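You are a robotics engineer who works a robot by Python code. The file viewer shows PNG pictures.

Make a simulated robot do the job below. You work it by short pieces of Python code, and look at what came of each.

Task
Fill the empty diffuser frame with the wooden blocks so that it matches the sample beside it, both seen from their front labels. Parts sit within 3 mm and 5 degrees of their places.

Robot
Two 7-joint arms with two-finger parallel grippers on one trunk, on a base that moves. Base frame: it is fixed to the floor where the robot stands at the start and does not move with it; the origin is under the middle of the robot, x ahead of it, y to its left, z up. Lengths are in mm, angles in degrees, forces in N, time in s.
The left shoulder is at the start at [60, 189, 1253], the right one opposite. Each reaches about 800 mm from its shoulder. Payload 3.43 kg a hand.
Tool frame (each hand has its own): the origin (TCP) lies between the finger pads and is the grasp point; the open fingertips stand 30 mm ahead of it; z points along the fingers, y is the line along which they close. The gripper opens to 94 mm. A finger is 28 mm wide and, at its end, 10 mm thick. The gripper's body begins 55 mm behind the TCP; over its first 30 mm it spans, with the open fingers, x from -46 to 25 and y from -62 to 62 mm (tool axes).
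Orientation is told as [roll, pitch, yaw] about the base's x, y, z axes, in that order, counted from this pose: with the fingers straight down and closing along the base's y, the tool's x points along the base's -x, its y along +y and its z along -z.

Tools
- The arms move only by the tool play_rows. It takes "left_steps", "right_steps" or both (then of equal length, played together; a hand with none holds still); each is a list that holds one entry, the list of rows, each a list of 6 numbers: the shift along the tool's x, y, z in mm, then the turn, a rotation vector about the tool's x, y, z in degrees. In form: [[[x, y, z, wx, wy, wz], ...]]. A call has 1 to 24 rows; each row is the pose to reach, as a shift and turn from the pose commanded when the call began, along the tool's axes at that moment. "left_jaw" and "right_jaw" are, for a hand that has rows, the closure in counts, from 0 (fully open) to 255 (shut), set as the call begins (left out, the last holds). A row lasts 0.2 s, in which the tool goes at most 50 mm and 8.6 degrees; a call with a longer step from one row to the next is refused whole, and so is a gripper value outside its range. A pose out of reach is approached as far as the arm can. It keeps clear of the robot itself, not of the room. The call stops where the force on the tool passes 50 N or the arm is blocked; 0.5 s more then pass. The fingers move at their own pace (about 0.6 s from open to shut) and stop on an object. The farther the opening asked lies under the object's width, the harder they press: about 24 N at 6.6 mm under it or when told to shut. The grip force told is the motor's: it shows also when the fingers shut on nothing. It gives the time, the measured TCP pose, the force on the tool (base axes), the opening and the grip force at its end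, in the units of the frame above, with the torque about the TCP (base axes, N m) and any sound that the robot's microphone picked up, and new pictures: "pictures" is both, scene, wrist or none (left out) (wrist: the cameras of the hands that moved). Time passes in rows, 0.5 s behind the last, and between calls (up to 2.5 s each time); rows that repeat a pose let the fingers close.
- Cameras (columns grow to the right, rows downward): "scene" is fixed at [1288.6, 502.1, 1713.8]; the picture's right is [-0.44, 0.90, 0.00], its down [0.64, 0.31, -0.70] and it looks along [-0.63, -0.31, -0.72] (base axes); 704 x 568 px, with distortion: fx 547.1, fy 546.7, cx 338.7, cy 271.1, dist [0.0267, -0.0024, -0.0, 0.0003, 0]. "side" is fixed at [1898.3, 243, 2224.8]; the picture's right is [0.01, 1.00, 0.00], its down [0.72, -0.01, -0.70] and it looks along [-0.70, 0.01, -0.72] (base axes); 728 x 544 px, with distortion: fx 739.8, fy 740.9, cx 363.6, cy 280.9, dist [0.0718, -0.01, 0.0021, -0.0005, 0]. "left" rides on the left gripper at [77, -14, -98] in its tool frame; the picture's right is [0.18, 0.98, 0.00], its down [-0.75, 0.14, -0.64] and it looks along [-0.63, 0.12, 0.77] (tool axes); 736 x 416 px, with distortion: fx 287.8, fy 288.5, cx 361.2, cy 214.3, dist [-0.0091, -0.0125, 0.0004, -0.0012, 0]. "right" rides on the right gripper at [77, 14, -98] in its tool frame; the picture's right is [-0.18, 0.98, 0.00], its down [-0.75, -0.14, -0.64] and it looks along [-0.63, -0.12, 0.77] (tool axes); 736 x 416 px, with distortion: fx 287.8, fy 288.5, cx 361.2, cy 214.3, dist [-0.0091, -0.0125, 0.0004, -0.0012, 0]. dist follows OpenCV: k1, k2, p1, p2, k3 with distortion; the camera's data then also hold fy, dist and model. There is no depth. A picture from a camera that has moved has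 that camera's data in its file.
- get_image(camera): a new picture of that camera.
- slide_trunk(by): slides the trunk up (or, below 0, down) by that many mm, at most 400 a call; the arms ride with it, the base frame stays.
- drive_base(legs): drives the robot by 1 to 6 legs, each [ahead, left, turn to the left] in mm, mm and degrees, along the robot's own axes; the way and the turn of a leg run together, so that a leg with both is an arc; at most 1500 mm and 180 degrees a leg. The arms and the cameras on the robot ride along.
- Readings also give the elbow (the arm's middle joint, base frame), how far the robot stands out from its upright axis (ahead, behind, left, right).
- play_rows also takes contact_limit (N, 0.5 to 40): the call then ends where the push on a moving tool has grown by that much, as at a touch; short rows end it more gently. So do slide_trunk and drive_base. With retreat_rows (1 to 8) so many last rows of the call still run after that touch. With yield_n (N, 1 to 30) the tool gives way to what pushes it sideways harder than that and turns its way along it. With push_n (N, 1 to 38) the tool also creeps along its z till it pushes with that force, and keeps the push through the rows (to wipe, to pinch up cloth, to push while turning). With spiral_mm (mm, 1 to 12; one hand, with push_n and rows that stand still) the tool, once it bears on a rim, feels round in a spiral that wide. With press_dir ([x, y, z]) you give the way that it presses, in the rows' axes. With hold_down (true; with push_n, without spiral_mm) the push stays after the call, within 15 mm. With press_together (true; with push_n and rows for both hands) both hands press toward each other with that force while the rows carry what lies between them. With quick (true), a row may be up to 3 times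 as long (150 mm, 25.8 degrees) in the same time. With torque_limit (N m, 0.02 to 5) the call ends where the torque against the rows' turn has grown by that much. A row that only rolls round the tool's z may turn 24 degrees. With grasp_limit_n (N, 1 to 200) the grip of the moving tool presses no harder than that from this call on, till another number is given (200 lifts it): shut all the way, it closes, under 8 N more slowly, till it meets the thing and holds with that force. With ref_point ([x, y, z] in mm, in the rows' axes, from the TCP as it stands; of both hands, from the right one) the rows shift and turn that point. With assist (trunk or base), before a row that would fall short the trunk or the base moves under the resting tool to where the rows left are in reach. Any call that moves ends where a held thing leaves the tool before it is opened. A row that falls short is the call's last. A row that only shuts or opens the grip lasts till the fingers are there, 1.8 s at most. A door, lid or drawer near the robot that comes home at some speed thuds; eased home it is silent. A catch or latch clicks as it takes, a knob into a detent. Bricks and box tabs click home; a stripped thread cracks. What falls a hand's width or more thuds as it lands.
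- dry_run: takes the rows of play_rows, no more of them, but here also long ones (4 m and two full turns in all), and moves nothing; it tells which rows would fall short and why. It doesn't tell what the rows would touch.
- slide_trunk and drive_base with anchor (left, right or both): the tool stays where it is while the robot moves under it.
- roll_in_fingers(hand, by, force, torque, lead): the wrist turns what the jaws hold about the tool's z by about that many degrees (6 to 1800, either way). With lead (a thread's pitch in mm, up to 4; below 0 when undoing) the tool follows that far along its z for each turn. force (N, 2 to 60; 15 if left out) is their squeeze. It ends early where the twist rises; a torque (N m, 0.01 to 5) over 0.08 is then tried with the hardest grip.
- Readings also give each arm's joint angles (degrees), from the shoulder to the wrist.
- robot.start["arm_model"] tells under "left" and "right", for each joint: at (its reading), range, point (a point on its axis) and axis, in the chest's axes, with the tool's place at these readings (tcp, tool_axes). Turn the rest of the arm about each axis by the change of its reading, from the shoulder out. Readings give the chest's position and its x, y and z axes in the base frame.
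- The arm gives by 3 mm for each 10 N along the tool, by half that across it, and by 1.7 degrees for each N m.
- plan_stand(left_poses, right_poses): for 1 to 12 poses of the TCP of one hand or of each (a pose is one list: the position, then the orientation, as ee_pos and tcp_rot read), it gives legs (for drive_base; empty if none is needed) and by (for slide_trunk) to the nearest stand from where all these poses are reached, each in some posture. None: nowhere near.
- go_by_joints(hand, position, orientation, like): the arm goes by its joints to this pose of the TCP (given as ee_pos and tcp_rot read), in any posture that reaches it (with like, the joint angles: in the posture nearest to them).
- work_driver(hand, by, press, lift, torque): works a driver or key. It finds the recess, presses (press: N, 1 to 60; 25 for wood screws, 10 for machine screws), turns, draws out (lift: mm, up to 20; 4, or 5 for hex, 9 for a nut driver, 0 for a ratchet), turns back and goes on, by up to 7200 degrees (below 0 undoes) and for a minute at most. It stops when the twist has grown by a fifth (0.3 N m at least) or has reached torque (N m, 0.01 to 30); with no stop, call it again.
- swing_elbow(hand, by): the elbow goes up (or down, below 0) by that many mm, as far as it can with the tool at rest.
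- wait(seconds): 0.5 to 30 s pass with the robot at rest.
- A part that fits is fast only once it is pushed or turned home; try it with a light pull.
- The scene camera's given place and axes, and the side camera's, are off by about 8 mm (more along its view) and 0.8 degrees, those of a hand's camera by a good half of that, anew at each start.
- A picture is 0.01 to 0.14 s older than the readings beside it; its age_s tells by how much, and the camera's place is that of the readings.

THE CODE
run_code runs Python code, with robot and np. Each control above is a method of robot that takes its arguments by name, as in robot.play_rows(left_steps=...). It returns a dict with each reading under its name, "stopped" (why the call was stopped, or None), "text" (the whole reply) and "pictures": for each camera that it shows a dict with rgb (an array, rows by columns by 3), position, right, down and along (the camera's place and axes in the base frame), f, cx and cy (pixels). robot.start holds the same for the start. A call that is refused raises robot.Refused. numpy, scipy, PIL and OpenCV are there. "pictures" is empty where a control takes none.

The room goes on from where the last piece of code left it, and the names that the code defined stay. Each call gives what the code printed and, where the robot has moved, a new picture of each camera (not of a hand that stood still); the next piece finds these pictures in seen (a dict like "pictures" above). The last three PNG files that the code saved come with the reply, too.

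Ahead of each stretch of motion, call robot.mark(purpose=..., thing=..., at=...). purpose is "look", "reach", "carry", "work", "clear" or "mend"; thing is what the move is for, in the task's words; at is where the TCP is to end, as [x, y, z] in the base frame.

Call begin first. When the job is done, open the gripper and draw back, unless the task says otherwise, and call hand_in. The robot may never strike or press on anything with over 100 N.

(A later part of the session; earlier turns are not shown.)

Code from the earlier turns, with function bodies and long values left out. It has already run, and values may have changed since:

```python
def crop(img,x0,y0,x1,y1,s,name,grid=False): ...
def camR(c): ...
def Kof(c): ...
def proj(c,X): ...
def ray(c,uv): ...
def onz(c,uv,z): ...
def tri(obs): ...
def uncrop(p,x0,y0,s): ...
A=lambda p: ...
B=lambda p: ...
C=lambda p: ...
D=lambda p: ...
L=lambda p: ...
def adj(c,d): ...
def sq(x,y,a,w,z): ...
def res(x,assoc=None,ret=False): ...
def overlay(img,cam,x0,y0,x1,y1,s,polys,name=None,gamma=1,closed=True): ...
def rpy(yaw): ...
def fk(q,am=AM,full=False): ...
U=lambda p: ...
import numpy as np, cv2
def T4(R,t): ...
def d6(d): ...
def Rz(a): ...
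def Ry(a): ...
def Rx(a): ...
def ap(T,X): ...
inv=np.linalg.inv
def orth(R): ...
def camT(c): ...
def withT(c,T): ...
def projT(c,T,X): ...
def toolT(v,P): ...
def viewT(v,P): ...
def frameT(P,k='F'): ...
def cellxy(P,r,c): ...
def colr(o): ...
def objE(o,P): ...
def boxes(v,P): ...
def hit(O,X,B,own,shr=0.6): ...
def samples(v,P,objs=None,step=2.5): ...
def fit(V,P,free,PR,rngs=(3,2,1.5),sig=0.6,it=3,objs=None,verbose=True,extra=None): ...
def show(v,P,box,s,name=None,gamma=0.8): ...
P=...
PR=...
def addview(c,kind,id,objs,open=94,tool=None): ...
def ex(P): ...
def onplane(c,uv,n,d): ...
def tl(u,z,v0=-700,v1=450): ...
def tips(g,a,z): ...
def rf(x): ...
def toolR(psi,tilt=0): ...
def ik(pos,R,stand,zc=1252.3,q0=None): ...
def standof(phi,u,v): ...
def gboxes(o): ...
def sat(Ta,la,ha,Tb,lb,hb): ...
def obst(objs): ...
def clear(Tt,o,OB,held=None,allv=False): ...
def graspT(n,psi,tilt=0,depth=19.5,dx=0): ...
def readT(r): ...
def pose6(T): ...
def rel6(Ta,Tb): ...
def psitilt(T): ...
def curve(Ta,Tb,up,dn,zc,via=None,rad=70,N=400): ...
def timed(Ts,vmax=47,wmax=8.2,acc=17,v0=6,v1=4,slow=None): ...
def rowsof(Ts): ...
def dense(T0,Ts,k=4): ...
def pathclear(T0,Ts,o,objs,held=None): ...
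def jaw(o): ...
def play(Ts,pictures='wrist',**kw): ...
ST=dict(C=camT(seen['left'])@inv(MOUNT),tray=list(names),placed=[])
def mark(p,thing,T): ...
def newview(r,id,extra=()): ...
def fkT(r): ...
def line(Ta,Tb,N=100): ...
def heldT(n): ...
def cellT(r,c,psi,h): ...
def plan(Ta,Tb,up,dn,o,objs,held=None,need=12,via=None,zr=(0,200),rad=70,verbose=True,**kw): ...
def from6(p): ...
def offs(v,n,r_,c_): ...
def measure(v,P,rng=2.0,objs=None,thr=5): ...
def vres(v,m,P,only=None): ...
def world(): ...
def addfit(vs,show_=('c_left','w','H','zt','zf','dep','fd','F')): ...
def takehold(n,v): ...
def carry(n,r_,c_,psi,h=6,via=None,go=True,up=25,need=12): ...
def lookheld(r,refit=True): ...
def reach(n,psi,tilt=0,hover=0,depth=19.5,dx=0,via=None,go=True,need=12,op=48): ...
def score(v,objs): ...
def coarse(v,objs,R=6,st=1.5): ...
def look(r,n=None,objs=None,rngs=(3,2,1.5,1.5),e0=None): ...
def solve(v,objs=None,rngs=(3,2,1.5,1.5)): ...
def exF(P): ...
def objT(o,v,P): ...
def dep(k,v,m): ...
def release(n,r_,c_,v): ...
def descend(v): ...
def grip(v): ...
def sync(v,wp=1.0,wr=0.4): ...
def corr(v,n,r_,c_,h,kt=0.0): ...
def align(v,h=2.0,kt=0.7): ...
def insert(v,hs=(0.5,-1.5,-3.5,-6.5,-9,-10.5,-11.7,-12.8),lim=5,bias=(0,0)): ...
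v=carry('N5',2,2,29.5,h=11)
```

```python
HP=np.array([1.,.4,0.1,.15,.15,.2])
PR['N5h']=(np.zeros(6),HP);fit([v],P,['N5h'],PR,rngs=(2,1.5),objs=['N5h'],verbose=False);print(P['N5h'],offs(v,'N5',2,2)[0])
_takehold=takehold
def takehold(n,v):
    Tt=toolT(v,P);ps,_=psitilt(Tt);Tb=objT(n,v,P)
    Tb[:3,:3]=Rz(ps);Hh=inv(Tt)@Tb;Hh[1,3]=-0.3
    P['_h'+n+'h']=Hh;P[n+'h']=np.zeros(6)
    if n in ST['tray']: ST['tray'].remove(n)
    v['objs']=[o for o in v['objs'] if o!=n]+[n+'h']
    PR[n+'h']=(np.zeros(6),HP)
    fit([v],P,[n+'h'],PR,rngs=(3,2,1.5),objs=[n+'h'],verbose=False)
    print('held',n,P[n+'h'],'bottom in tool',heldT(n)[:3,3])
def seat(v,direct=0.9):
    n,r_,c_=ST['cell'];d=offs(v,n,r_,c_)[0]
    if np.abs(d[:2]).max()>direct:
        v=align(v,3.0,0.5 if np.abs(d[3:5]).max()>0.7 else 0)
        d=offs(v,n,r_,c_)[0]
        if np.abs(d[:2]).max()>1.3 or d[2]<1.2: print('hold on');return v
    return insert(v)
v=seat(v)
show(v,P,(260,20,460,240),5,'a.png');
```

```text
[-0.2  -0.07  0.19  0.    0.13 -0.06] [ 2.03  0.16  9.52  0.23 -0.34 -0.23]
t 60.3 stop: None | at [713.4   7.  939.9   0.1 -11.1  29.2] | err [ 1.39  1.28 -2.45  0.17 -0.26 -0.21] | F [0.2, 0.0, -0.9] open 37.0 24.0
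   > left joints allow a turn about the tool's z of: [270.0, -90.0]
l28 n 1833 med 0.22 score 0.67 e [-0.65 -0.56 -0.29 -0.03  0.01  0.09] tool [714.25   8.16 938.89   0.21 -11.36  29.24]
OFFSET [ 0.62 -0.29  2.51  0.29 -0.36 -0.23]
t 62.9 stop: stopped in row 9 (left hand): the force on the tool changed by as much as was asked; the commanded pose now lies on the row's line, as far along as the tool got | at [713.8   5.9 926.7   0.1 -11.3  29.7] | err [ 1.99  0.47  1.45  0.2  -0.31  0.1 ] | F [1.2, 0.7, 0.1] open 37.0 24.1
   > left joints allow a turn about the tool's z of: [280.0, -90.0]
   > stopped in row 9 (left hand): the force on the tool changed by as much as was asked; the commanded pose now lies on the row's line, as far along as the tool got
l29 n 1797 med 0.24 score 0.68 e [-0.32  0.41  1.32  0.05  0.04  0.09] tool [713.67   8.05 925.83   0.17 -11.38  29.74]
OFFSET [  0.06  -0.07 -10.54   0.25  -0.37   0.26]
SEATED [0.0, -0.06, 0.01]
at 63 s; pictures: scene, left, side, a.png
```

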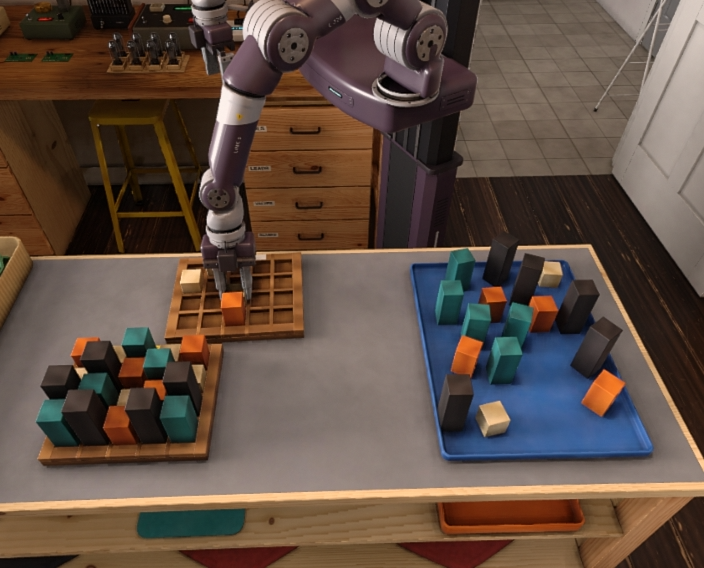

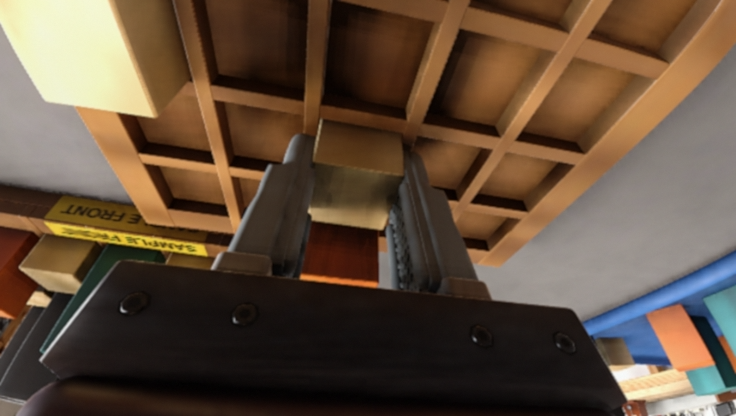

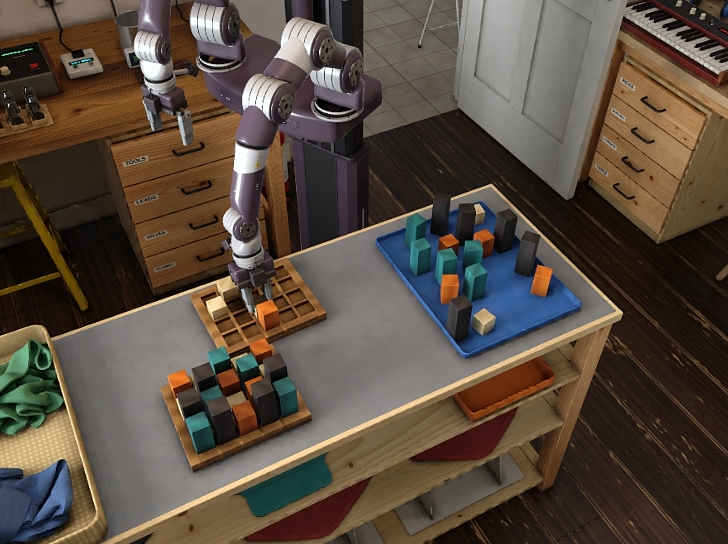

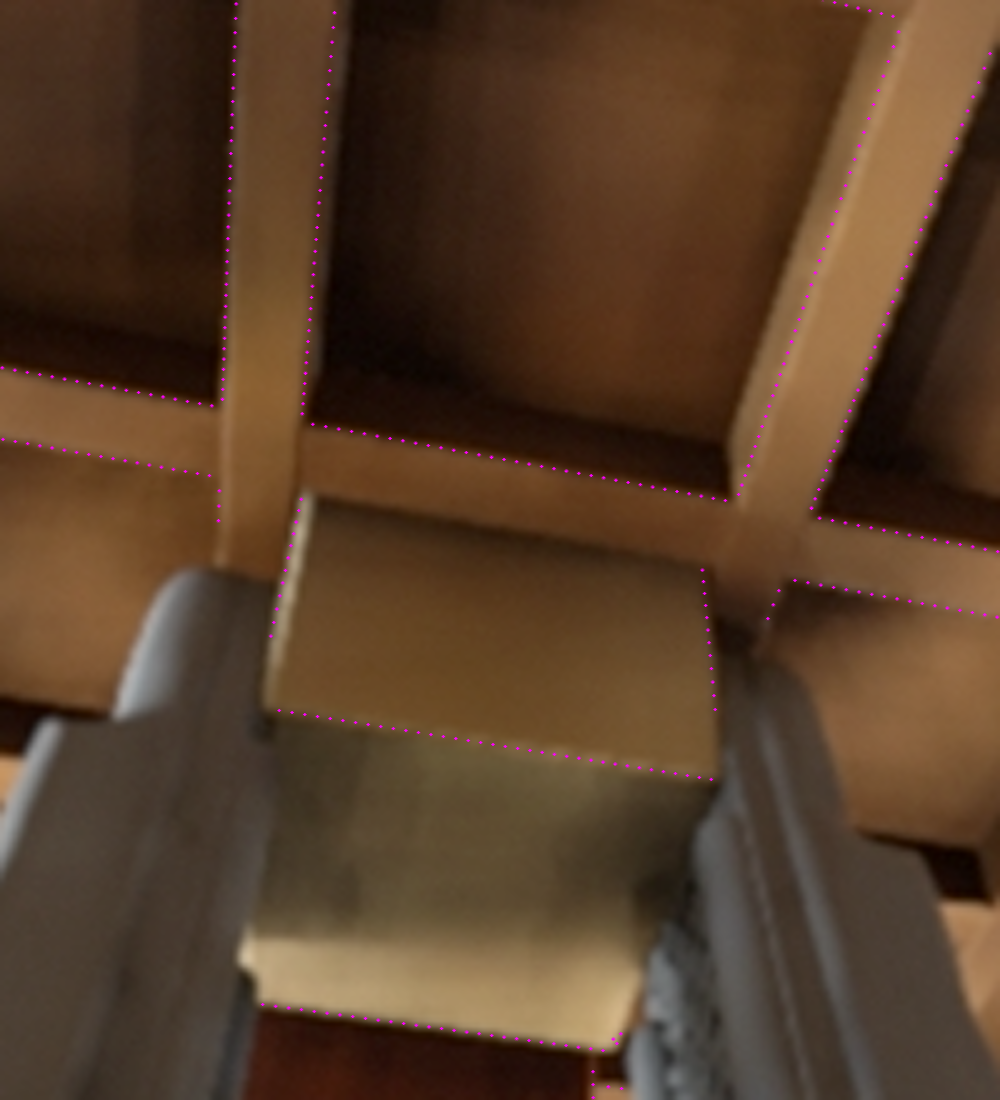

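```python
v=release('N5',2,2,v)
v=reach('N4',130,hover=32)
if v:
    show(v,P,(0,0,736,416),2,'a.png')
```

```text
t 63.4 stop: None | at [713.4   6.1 926.7   0.1 -11.3  29.8] | err [-0.77 -0.44  1.26  0.25 -0.25  0.08] | F [0.2, 0.4, -0.1] open 48.0 0.0
   > left joints allow a turn about the tool's z of: [280.0, -90.0]
l30 n 1731 med 0.24 score 0.68 e [-0.31  0.41  1.31  0.06  0.05  0.1 ] tool [713.17   8.25 925.87   0.21 -11.31  29.71]
placed N5 (2, 2) [-0.37 -0.03 -0.  ]
grasp room [(np.float64(15.7), 'T5', 'body'), (np.float64(15.7), 'K5', 'body')]
plan up 43 down 53 rows 19 ends 4.7 12.0
t 68.4 stop: None | at [758.9 537.3 949.7   0.2  -0.1 130.1] | err [-0.7  -0.53  0.8   0.21 -0.27 -0.08] | F [0.6, 0.9, 0.1] open 48.0 0.2
   > left joints allow a turn about the tool's z of: [260.0, -80.0]
l31 n 842 med 0.42 score 0.39 e [-0.07  0.51  0.52 -0.11  0.22  0.01] tool [757.49 537.53 949.4    0.32  -0.06 130.05]
off aim [-0.12  1.39 -0.28 -0.32 -0.06  0.09]
at 68 s; pictures: scene, left, side, a.png
```

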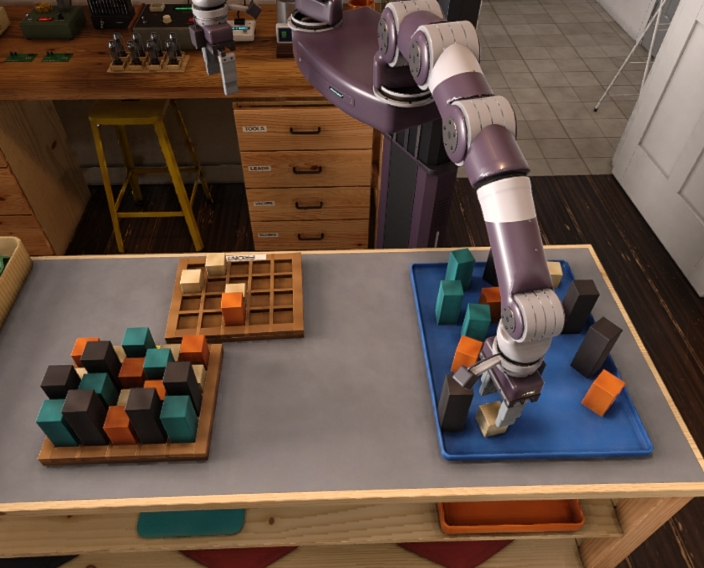

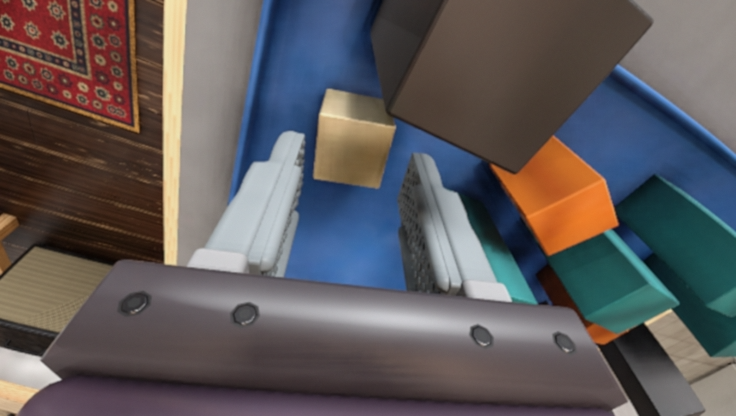

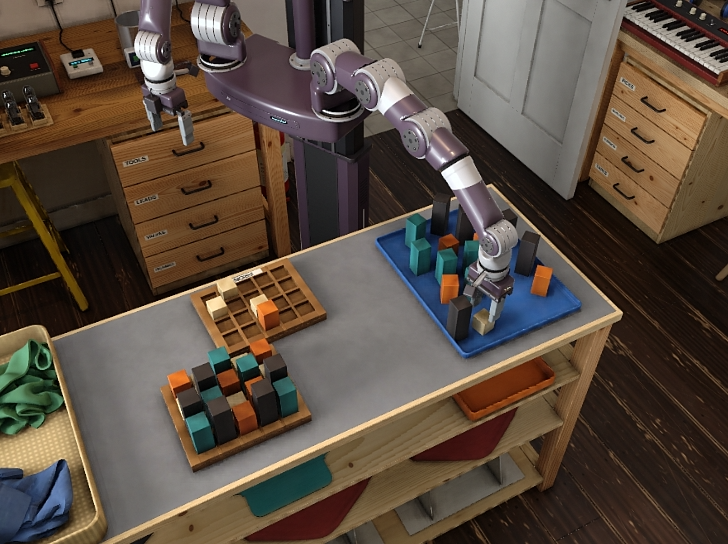

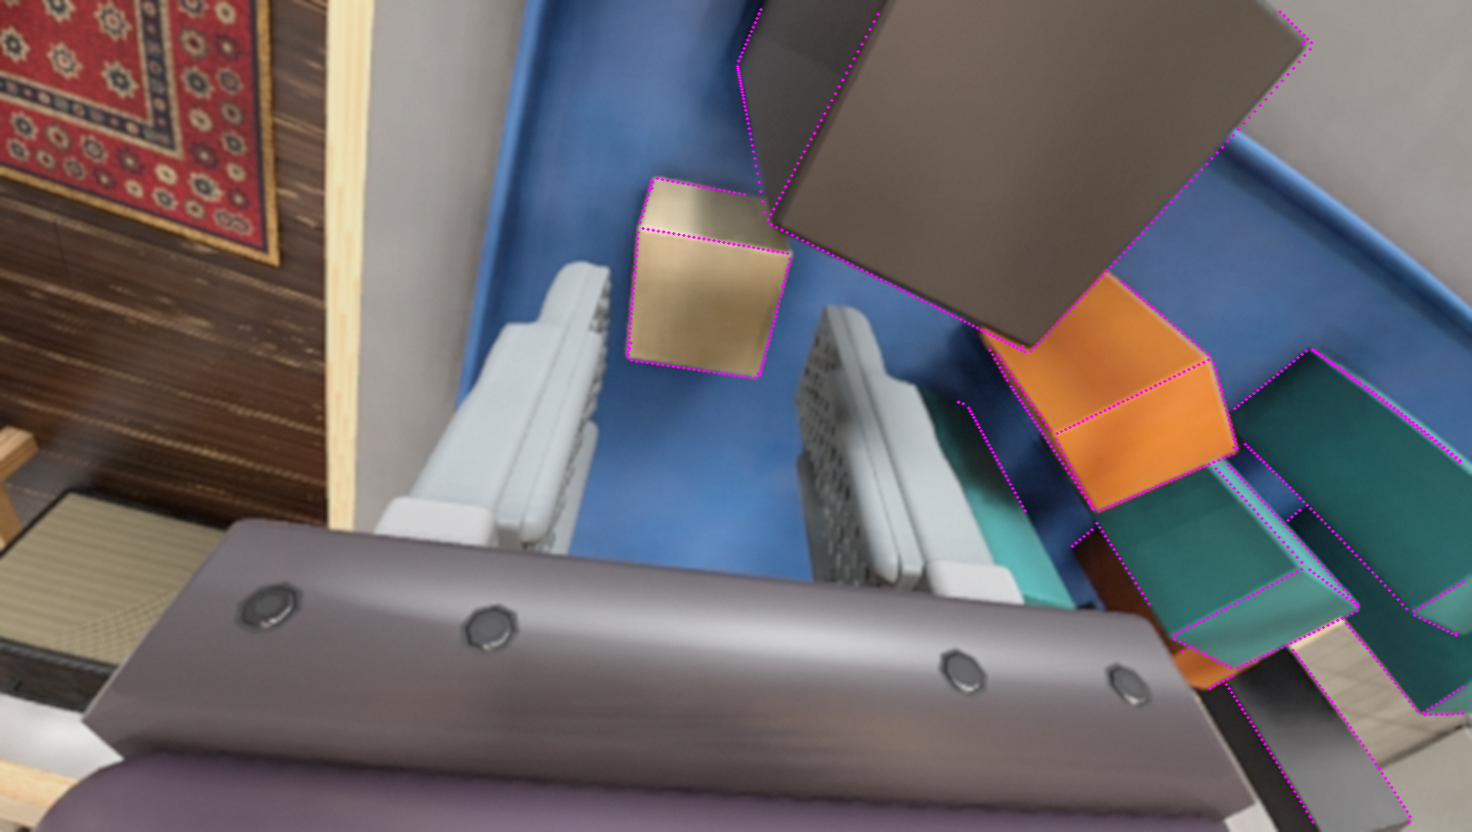

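```python
addfit([v])
v=descend(v);show(v,P,(0,0,736,416),2,'b.png')
v=grip(v)
v=carry('N4',0,3,29.5,h=11)
if v: show(v,P,(0,0,736,416),2,'a.png')
```

```text
sc0 2569 med|r| 0.17; sd0 1948 med|r| 0.14; l0 860 med|r| 0.24; l1 1074 med|r| 0.21; l2b 1207 med|r| 0.25; l3 792 med|r| 0.23; l5 1585 med|r| 0.21; l9 1168 med|r| 0.27; l15 478 med|r| 0.23; l18 1974 med|r| 0.19; l31 898 med|r| 0.29; 
c_left [ 2.88  2.    7.13  0.26 -0.01  0.3 ]; w [37.64  0.35]; H [ 39.64  64.59  89.49 114.44]; zt [867.18]; zf [888.27]; dep [10.31]; fd [45.85 39.03 38.6  39.1 ]; F [699.48  -0.05  29.45]
t 69.5 stop: None | at [759.5 537.5 916.    0.2  -0.1 130.1] | err [-0.39 -0.56 -0.95  0.15 -0.1  -0.  ] | F [-0.5, 0.0, -0.7] open 48.0 0.0
   > left joints allow a turn about the tool's z of: [260.0, -80.0]
l32 n 453 med 0.23 score 0.39 e [-0.06 -0.04  0.08 -0.11  0.02  0.12] tool [758.62 537.88 916.29   0.31  -0.14 130.09]
off aim [ 0.12  0.62  1.03 -0.31 -0.14  0.05]
t 70.5 stop: None | at [759.7 537.6 916.5   0.1  -0.1 130.1] | err [-0.17 -0.43 -0.45  0.05 -0.12 -0.01] | F [0.2, -0.8, 0.3] open 37.1 24.6
   > left joints allow a turn about the tool's z of: [260.0, -80.0]
moved in grip [ 0.07 -0.24 -0.24  0.   -0.04  0.01]
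held N4 [-0.06  0.09 -0.06 -0.02 -0.15 -0.02] bottom in tool [ 0.03 -0.21 49.4 ]
room when seated [(np.float64(29.891769519063704), 'N3p', 'fin'), (np.float64(30.359671756833855), 'N5p', 'body')] tilt 0.0
plan up 100 down 25 rows 19 ends 12 10.9
t 75.4 stop: None | at [619.1   5.8 947.4   0.3  -0.1  29.5] | err [ 2.55 -1.69  1.1   0.24 -0.05  0.07] | F [-0.5, 0.8, 0.1] open 37.1 23.9
   > left joints allow a turn about the tool's z of: [230.0, -110.0]
l34 n 1268 med 0.26 score 0.52 e [ 0.01  2.02  2.54 -0.02 -0.1   0.03] tool [618.47   6.32 947.24   0.26  -0.18  29.51]
in hand [-0.06  0.09 -0.06 -0.02 -0.15 -0.02] -> [-0.07 -0.19 -0.06  0.   -0.17 -0.05]
OFFSET [ 1.5  -0.74  9.56 -0.04 -0.17  0.02]
at 75 s; pictures: scene, left, side, b.png, a.png
```

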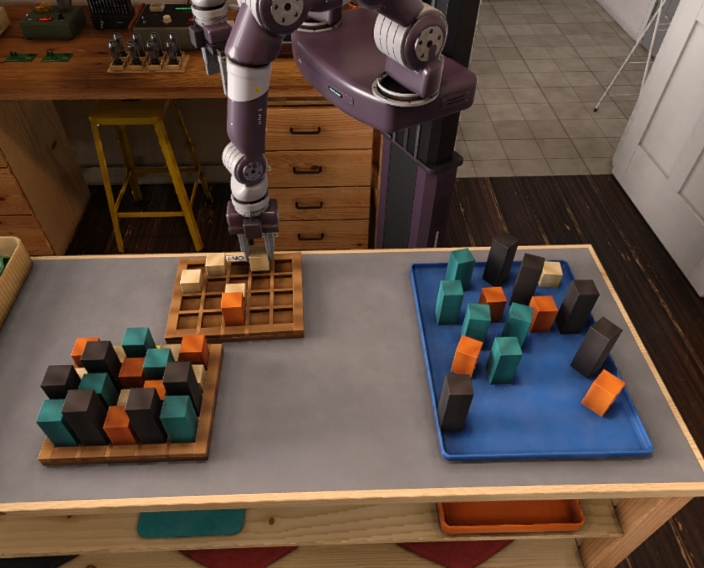

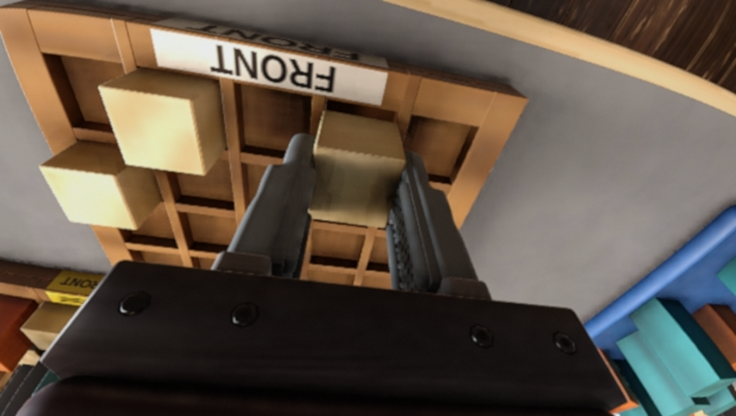

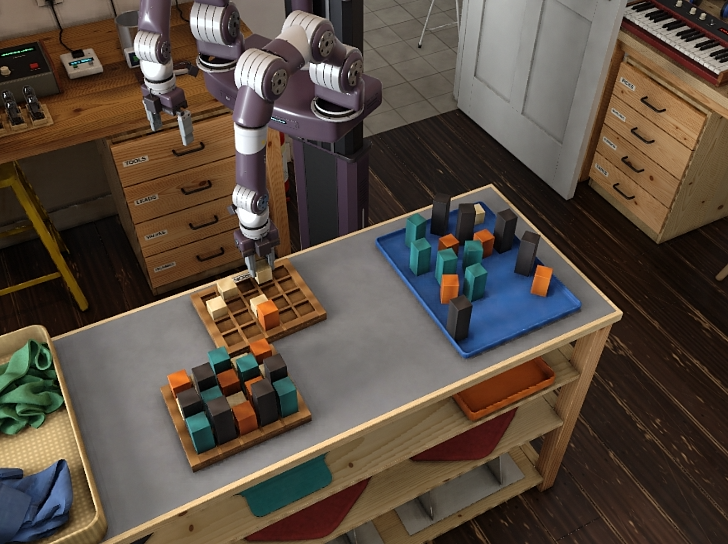

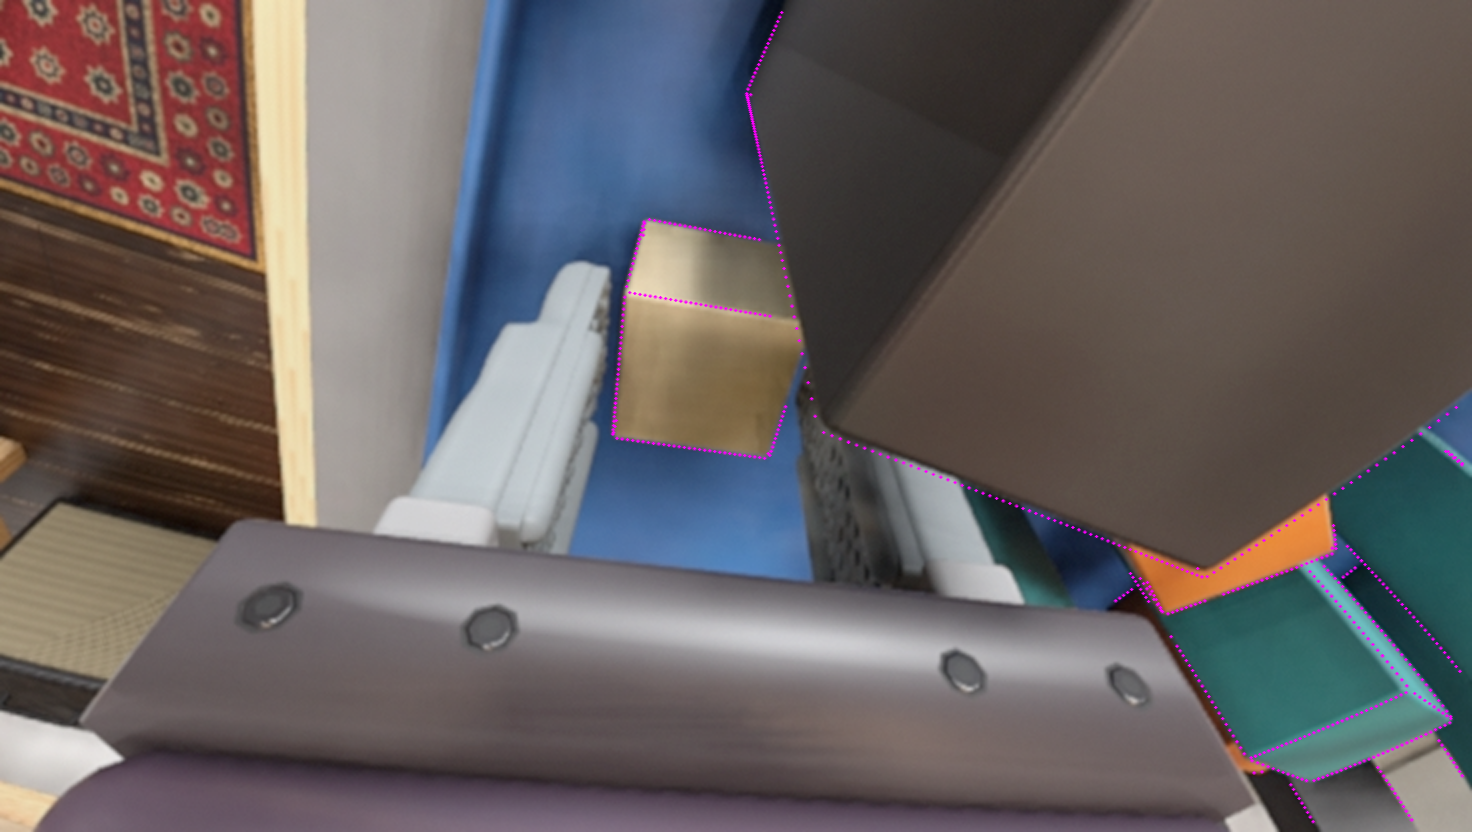

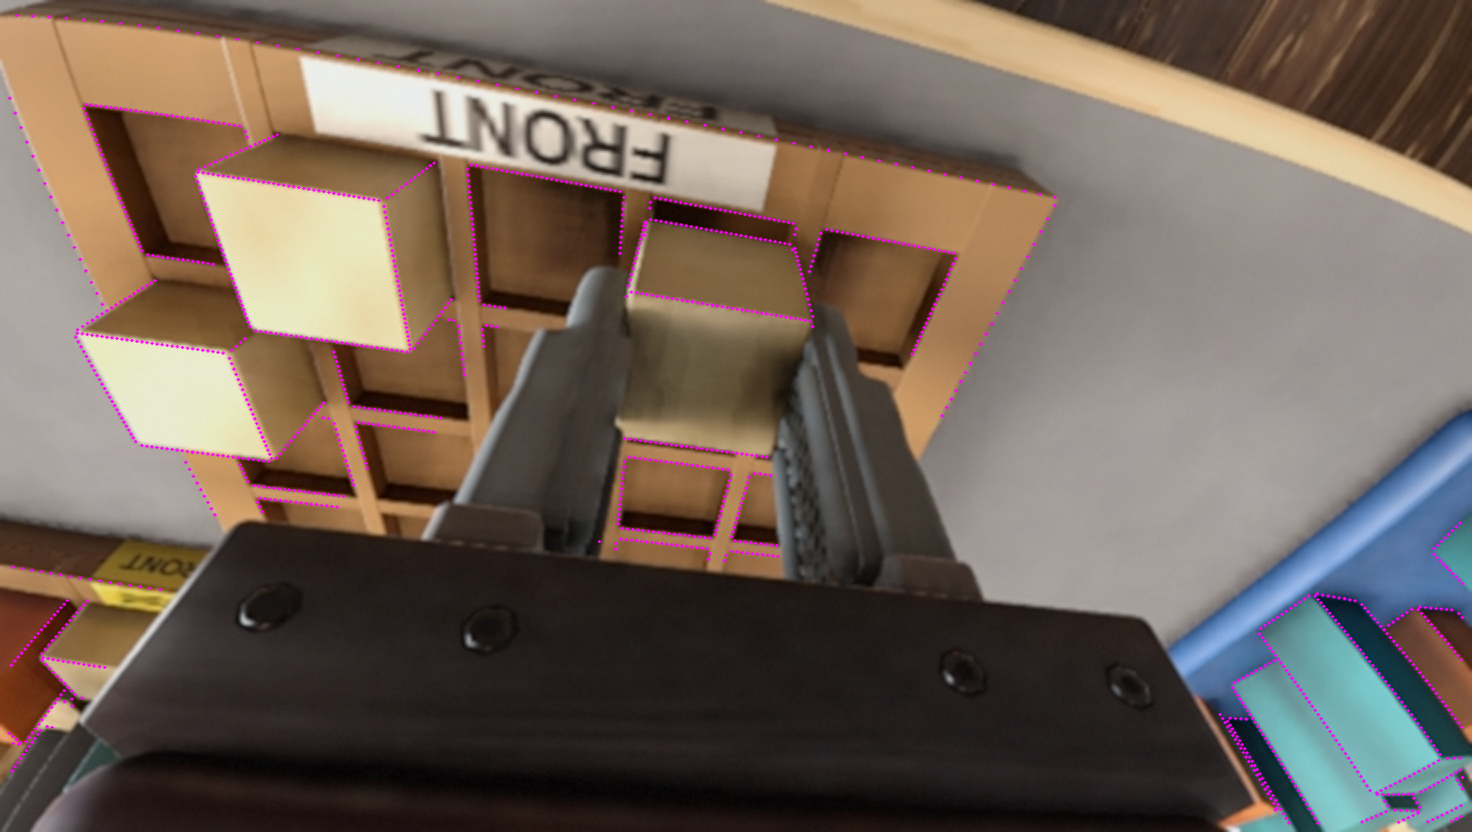

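```python
def lookheld(r,refit=True):
    n,r_,c_=ST['cell'];v=look(r,n,objs=['F']+ST['placed'])
    if refit:
        old=P[n+'h'].copy();fit([v],P,[n+'h'],PR,rngs=(2.5,1.5,1.5),objs=[n+'h'],verbose=False);print('in hand',old,'->',P[n+'h'])
    print('OFFSET',offs(v,n,r_,c_)[0]);ST['v']=v;return v
solve(v,['F']+ST['placed']);print(offs(v,'N4',0,3)[0])
v=seat(v)
```

```text
l34 n 854 med 0.25 score 0.59 e [-0.01  2.16  2.66  0.07 -0.15  0.09] tool [618.42   6.46 947.11   0.17  -0.23  29.45]
[ 1.56 -0.68  9.44 -0.14 -0.22 -0.05]
t 76.1 stop: None | at [616.3   6.1 941.6   0.3  -0.1  29.5] | err [ 2.78  0.08 -0.67  0.25 -0.04 -0.02] | F [0.0, 0.1, -0.2] open 37.1 24.3
   > left joints allow a turn about the tool's z of: [230.0, -110.0]
l35 n 827 med 0.26 score 0.57 e [ 0.91  1.49  0.07  0.06 -0.23  0.02] tool [616.49   6.98 941.5    0.2   -0.31  29.46]
OFFSET [ 0.19  0.75  3.83 -0.11 -0.3  -0.03]
t 78.5 stop: stopped in row 9 (left hand): the force on the tool changed by as much as was asked; the commanded pose now lies on the row's line, as far along as the tool got | at [615.6   5.5 927.7  -0.2   0.   29.6] | err [ 0.27  0.31  2.51 -0.05 -0.14  0.11] | F [0.9, 0.6, -0.4] open 37.1 24.4
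   > left joints allow a turn about the tool's z of: [230.0, -110.0]
   > stopped in row 9 (left hand): the force on the tool changed by as much as was asked; the commanded pose now lies on the row's line, as far along as the tool got
l36 n 754 med 0.32 score 0.53 e [-0.66  0.73  0.48  0.18 -0.2   0.1 ] tool [615.87   6.48 927.64  -0.23  -0.37  29.55]
OFFSET [ -0.53   0.25 -10.03  -0.54  -0.36   0.05]
SEATED [0.02, -0.07, 0.04]
at 78 s; pictures: scene, left, side
```

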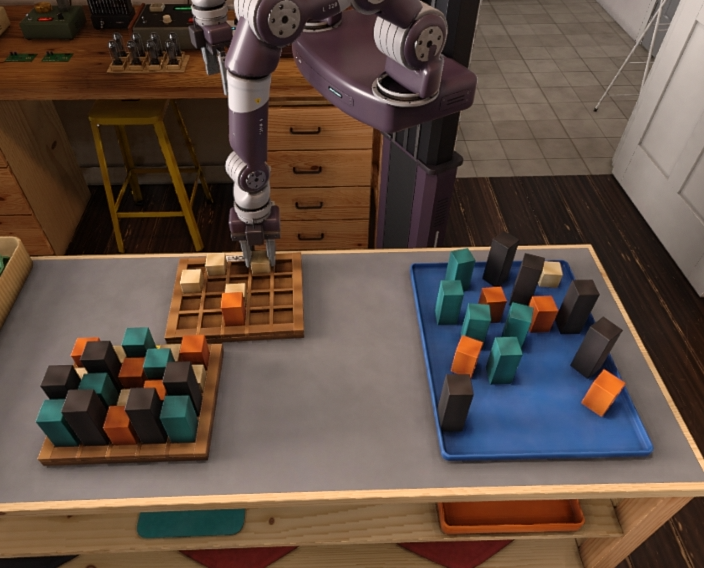

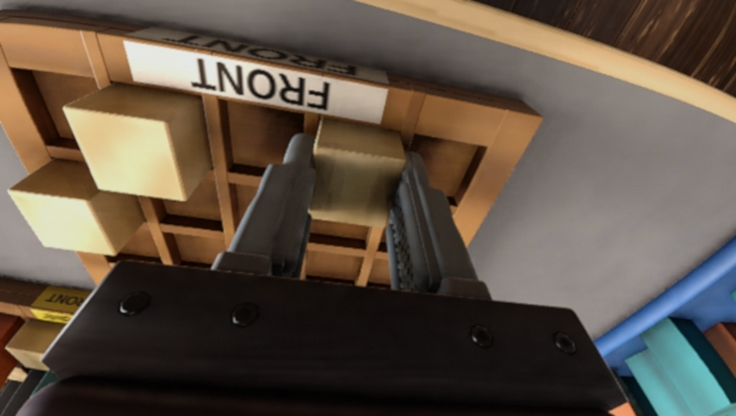

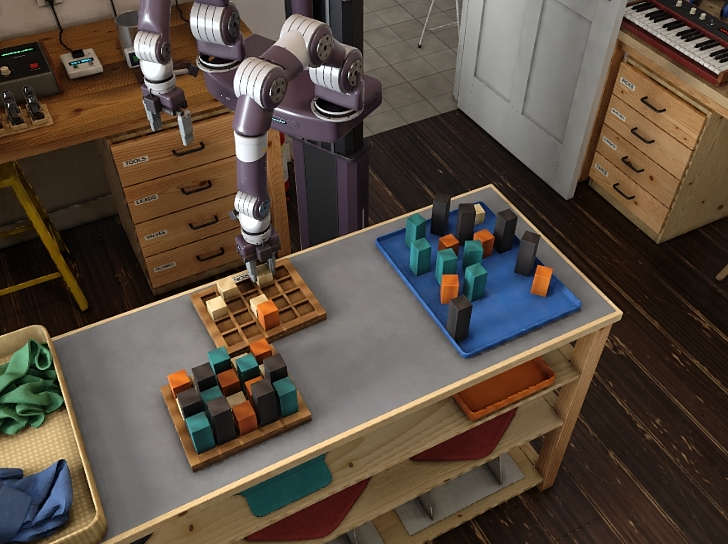

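```python
v=release('N4',0,3,v)
v=reach('N2',109,hover=32,via=(590,380))
if v:
    show(v,P,(0,0,736,416),2,'a.png')
```

```text
t 79.0 stop: None | at [616.2   5.7 930.   -0.1   0.   29.6] | err [ 0.04 -1.33  0.31 -0.11 -0.1   0.16] | F [-0.2, 0.3, 0.1] open 47.9 0.0
   > left joints allow a turn about the tool's z of: [230.0, -110.0]
l37 n 978 med 0.33 score 0.48 e [-1.15  0.37  0.03  0.02 -0.18  0.06] tool [616.74   6.04 927.92  -0.13  -0.31  29.63]
placed N4 (0, 3) [-0.53  0.36  0.08]
grasp room [(np.float64(15.6), 'K2', 'body'), (np.float64(21.7), 'K1', 'cam')]
plan up 28 down 53 rows 19 ends 5.1 12
t 83.8 stop: None | at [376.1 561.6 949.1   0.   -0.1 108.9] | err [-1.52  0.15 -1.15 -0.01 -0.28  0.17] | F [-1.5, -0.1, 0.1] open 47.9 0.1
   > left joints allow a turn about the tool's z of: [200.0, -140.0]
l38 n 474 med 0.33 score 0.35 e [-0.1   0.63 -0.32  0.04  0.03  0.24] tool [374.98 561.99 948.49  -0.05  -0.24 108.75]
off aim [-0.73  2.02  0.83  0.05 -0.24  0.07]
at 84 s; pictures: scene, left, side, a.png
```

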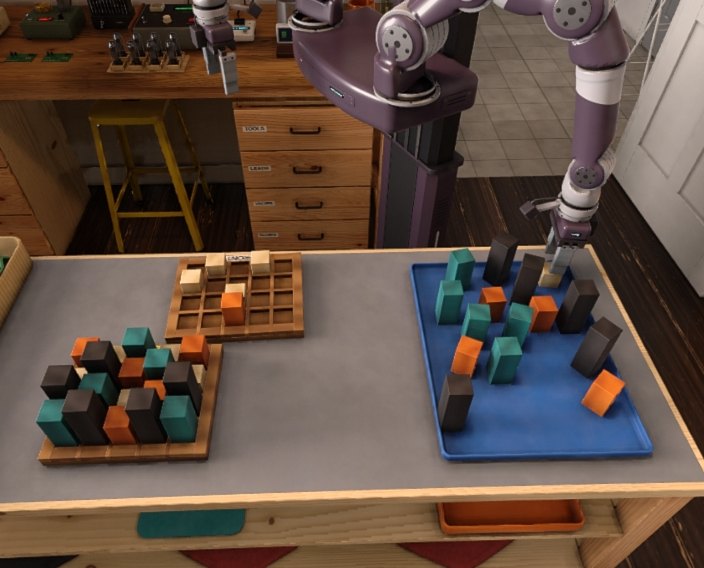

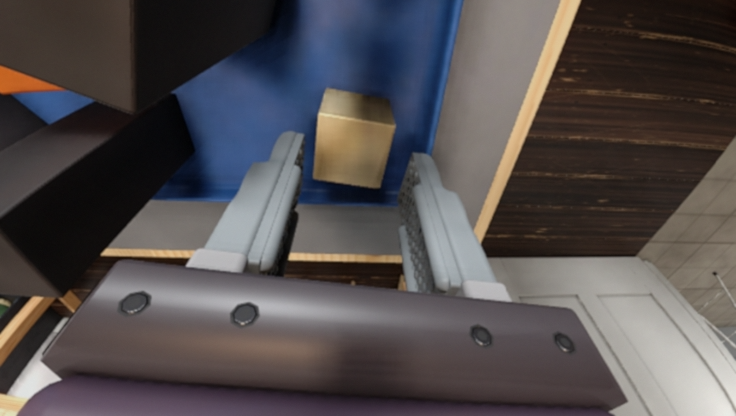

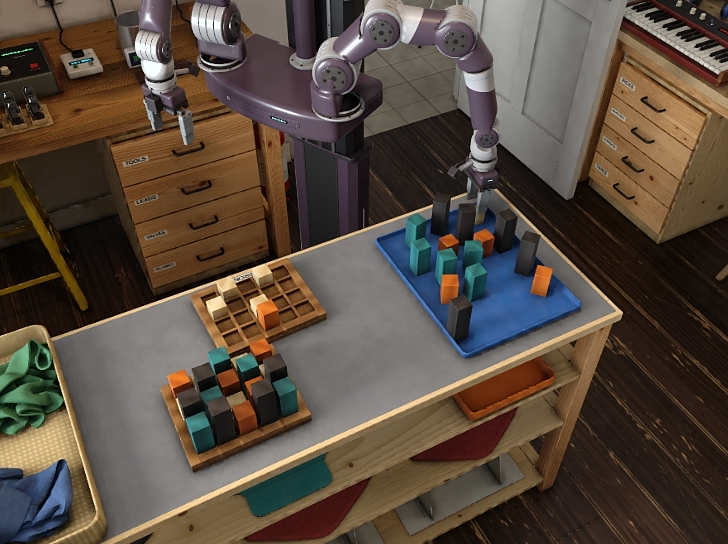

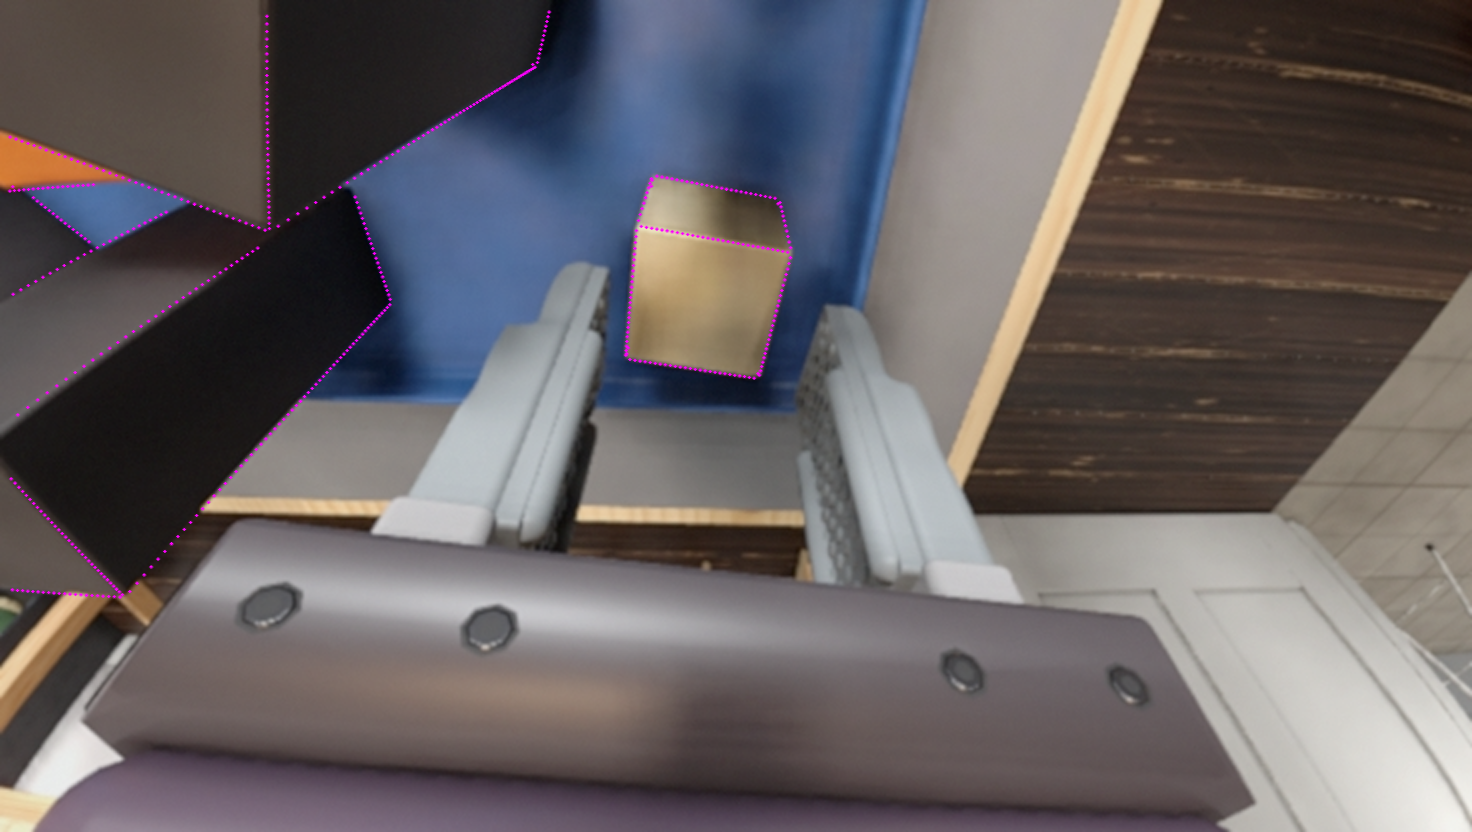

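```python
def refine_target(v):
    n=ST['G'][0];k='e_'+v['id'];old=P[n].copy()
    fit([v],P,[n,k],{n:(old,np.array([.7,.7,.8])),k:(P[k].copy(),np.array([.5,.5,.5,.1,.1,.1]))},rngs=(2.5,1.5),verbose=False)
    g=list(ST['G']);g[1]+=P[n][2]-old[2];ST['G']=tuple(g);print('target moved',P[n]-old)
refine_target(v)
v=descend(v);v=grip(v)
v=carry('N2',1,4,29.5,h=11,via=(590,380))
if v:
    show(v,P,(0,0,736,416),2,'a.png')
    if v['q']<0.4 and np.abs(offs(v,*ST['cell'])[0][:2]).max()<4: v=seat(v)
```

```text
target moved [0.34 0.08 0.27]
t 84.7 stop: None | at [379.6 561.2 918.9   0.   -0.1 108.9] | err [ 2.65  0.45  1.32  0.02 -0.1  -0.21] | F [0.0, 0.2, -0.1] open 47.9 0.1
   > left joints allow a turn about the tool's z of: [200.0, -140.0]
l39 n 294 med 0.19 score 0.41 e [-0.24  2.03  0.55  0.03 -0.13  0.16] tool [378.12 562.05 918.09  -0.03  -0.31 108.77]
off aim [ 0.19 -0.62 -0.77  0.03 -0.31  0.31]
t 85.7 stop: None | at [379.9 561.6 917.9   0.2  -0.1 109.3] | err [ 1.51 -1.73  0.6   0.15  0.01  0.12] | F [0.1, -0.4, 0.2] open 37.1 23.7
   > left joints allow a turn about the tool's z of: [200.0, -140.0]
moved in grip [ 0.89  0.42 -0.66  0.02 -0.02 -0.17]
held N2 [-0.44  0.04  0.07 -0.06 -0.08  0.11] bottom in tool [-0.35 -0.26 51.51]
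room when seated [(np.float64(10.957798680186396), 'N4p', 'fin'), (np.float64(30.719919143344015), 'N5p', 'fin')] tilt 0.3
plan up 115 down 10 rows 19 ends 12 8.8
t 90.0 stop: None | at [634.4  68.6 951.1   0.   -0.4  29.1] | err [ 1.45 -0.79  0.42 -0.09 -0.21 -0.17] | F [0.6, -0.9, -1.0] open 37.1 23.9
   > left joints allow a turn about the tool's z of: [310.0, -120.0]
l41 n 1115 med 0.20 score 0.69 e [ 0.2   0.33 -0.56 -0.17 -0.23 -0.04] tool [634.9   67.89 951.77   0.08  -0.69  29.21]
in hand [-0.44  0.04  0.07 -0.06 -0.08  0.11] -> [-0.52 -0.1  -0.01 -0.05 -0.2   0.05]
OFFSET [ 0.98 -1.14 11.91  0.08 -0.56 -0.18]
t 91.2 stop: None | at [633.1  68.  942.1   0.   -0.4  29.2] | err [ 0.77 -0.24 -1.38  0.04 -0.32 -0.31] | F [-0.2, 0.1, -0.1] open 37.1 24.3
   > left joints allow a turn about the tool's z of: [360.0, -120.0]
l42 n 1068 med 0.19 score 0.70 e [ 0.25 -0.11 -1.42 -0.09 -0.11 -0.08] tool [632.93  68.48 941.92   0.13  -0.69  29.26]
OFFSET [-0.45  0.39  2.06  0.13 -0.56 -0.13]
t 93.5 stop: stopped in row 9 (left hand): the force on the tool changed by as much as was asked; the commanded pose now lies on the row's line, as far along as the tool got | at [633.   68.3 929.7   0.   -0.4  29.7] | err [ 0.71 -1.62  2.06 -0.03 -0.25  0.03] | F [1.0, -1.0, -0.9] open 37.1 23.8
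   > left joints allow a turn about the tool's z of: [360.0, -120.0]
   > stopped in row 9 (left hand): the force on the tool changed by as much as was asked; the commanded pose now lies on the row's line, as far along as the tool got
l43 n 1028 med 0.20 score 0.68 e [-0.26  1.44 -0.3  -0.12 -0.18 -0.07] tool [633.07  68.49 929.38   0.1   -0.68  29.7 ]
OFFSET [ -0.33   0.32 -10.47   0.1   -0.55   0.31]
SEATED [-0.06, -0.06, -0.02]
at 94 s; pictures: scene, left, side, a.png
```

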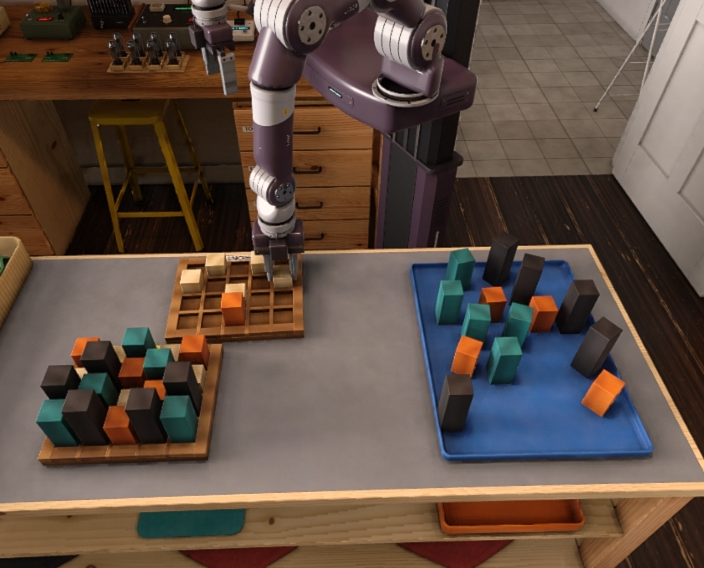

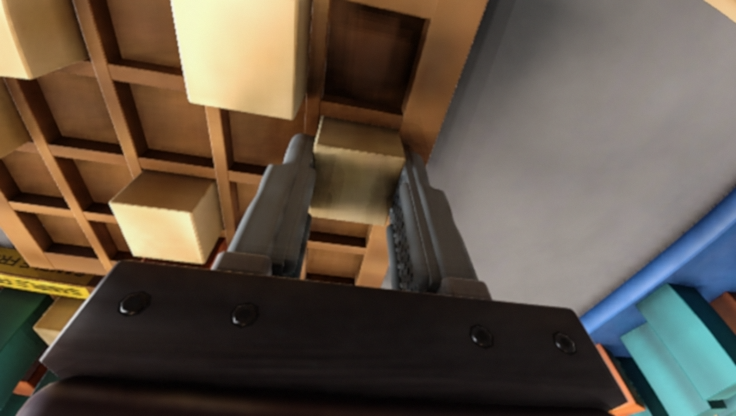

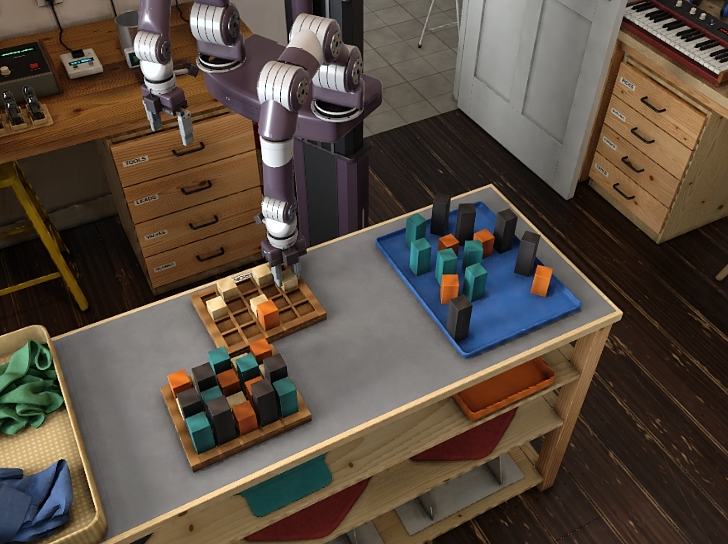

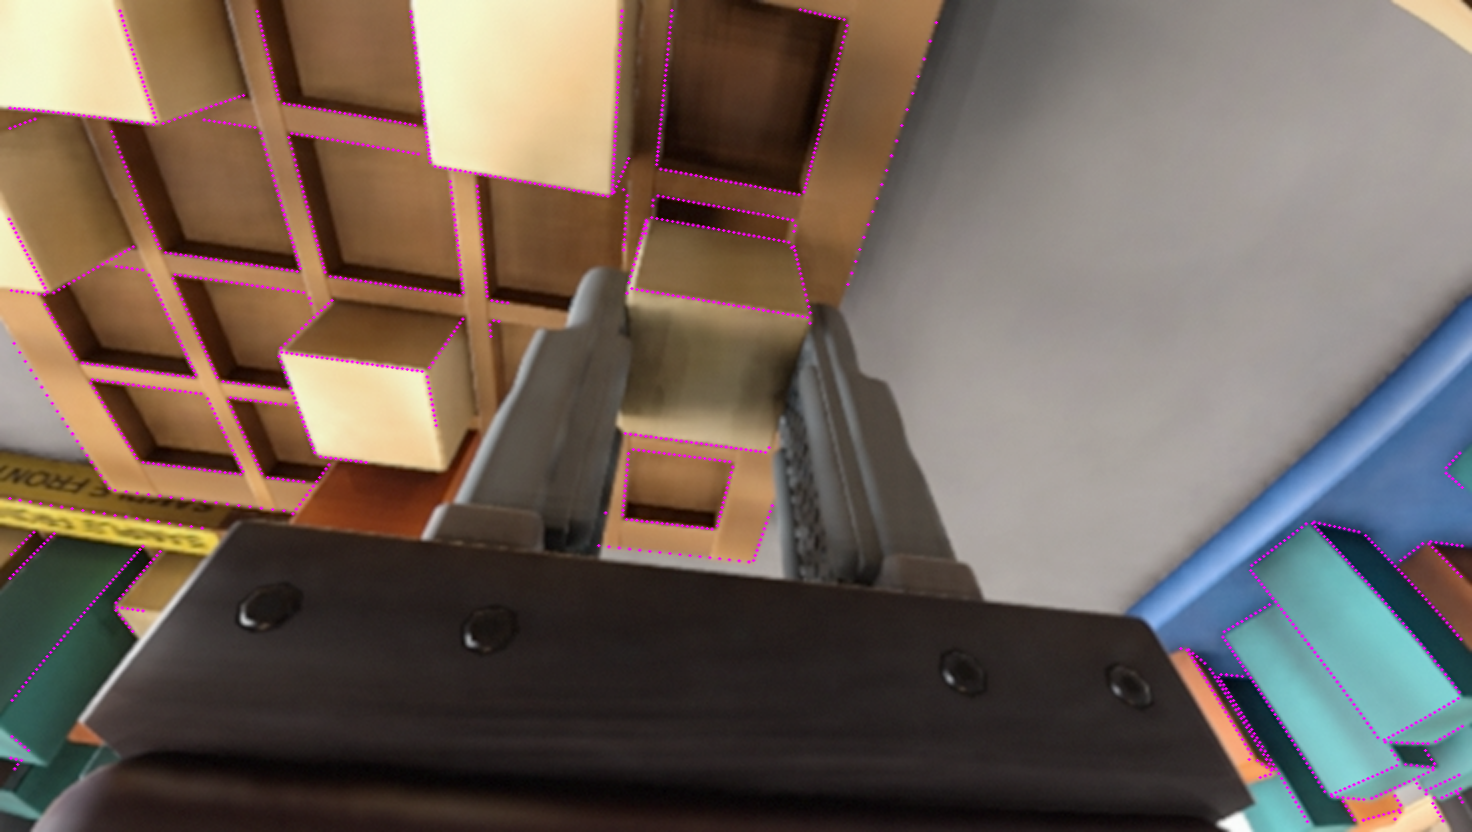

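```python
v=release('N2',1,4,v)
v=reach('O4',69,tilt=8,hover=32,depth=18.5,dx=2)
if v:
    refine_target(v);show(v,P,(0,0,736,416),2,'a.png')
```

```text
t 94.1 stop: None | at [631.7  67.7 929.7  -0.1  -0.2  29.6] | err [-0.26 -0.4   0.84  0.01 -0.2   0.08] | F [0.0, 0.0, -0.2] open 48.1 0.0
   > left joints allow a turn about the tool's z of: [360.0, -120.0]
l44 n 1377 med 0.26 score 0.59 e [-0.2   1.11  0.82 -0.   -0.09  0.03] tool [632.44  69.15 929.41   0.02  -0.55  29.64]
placed N2 (1, 4) [-0.51  0.49  0.55]
grasp room [(np.float64(8.3), 'K4', 'car'), (np.float64(53.9), 'K3', 'body')]
plan up 28 down 38 rows 19 ends 4.2 11.0
t 98.9 stop: None | at [638.8 692.2 976.    0.   -8.   69.2] | err [ 2.56  0.54  0.29 -0.05 -0.18 -0.06] | F [-0.6, 0.0, -1.0] open 48.1 0.0
   > left joints allow a turn about the tool's z of: [180.0, -150.0]
l45 n 478 med 0.29 score 0.40 e [ 0.74  1.46  0.14 -0.07  0.04 -0.23] tool [637.93 692.53 975.02  -0.01  -8.14  69.45]
off aim [-0.7  -0.75  0.06 -0.01 -0.14 -0.18]
target moved [0.26 0.19 0.35]
at 99 s; pictures: scene, left, side, a.png
```

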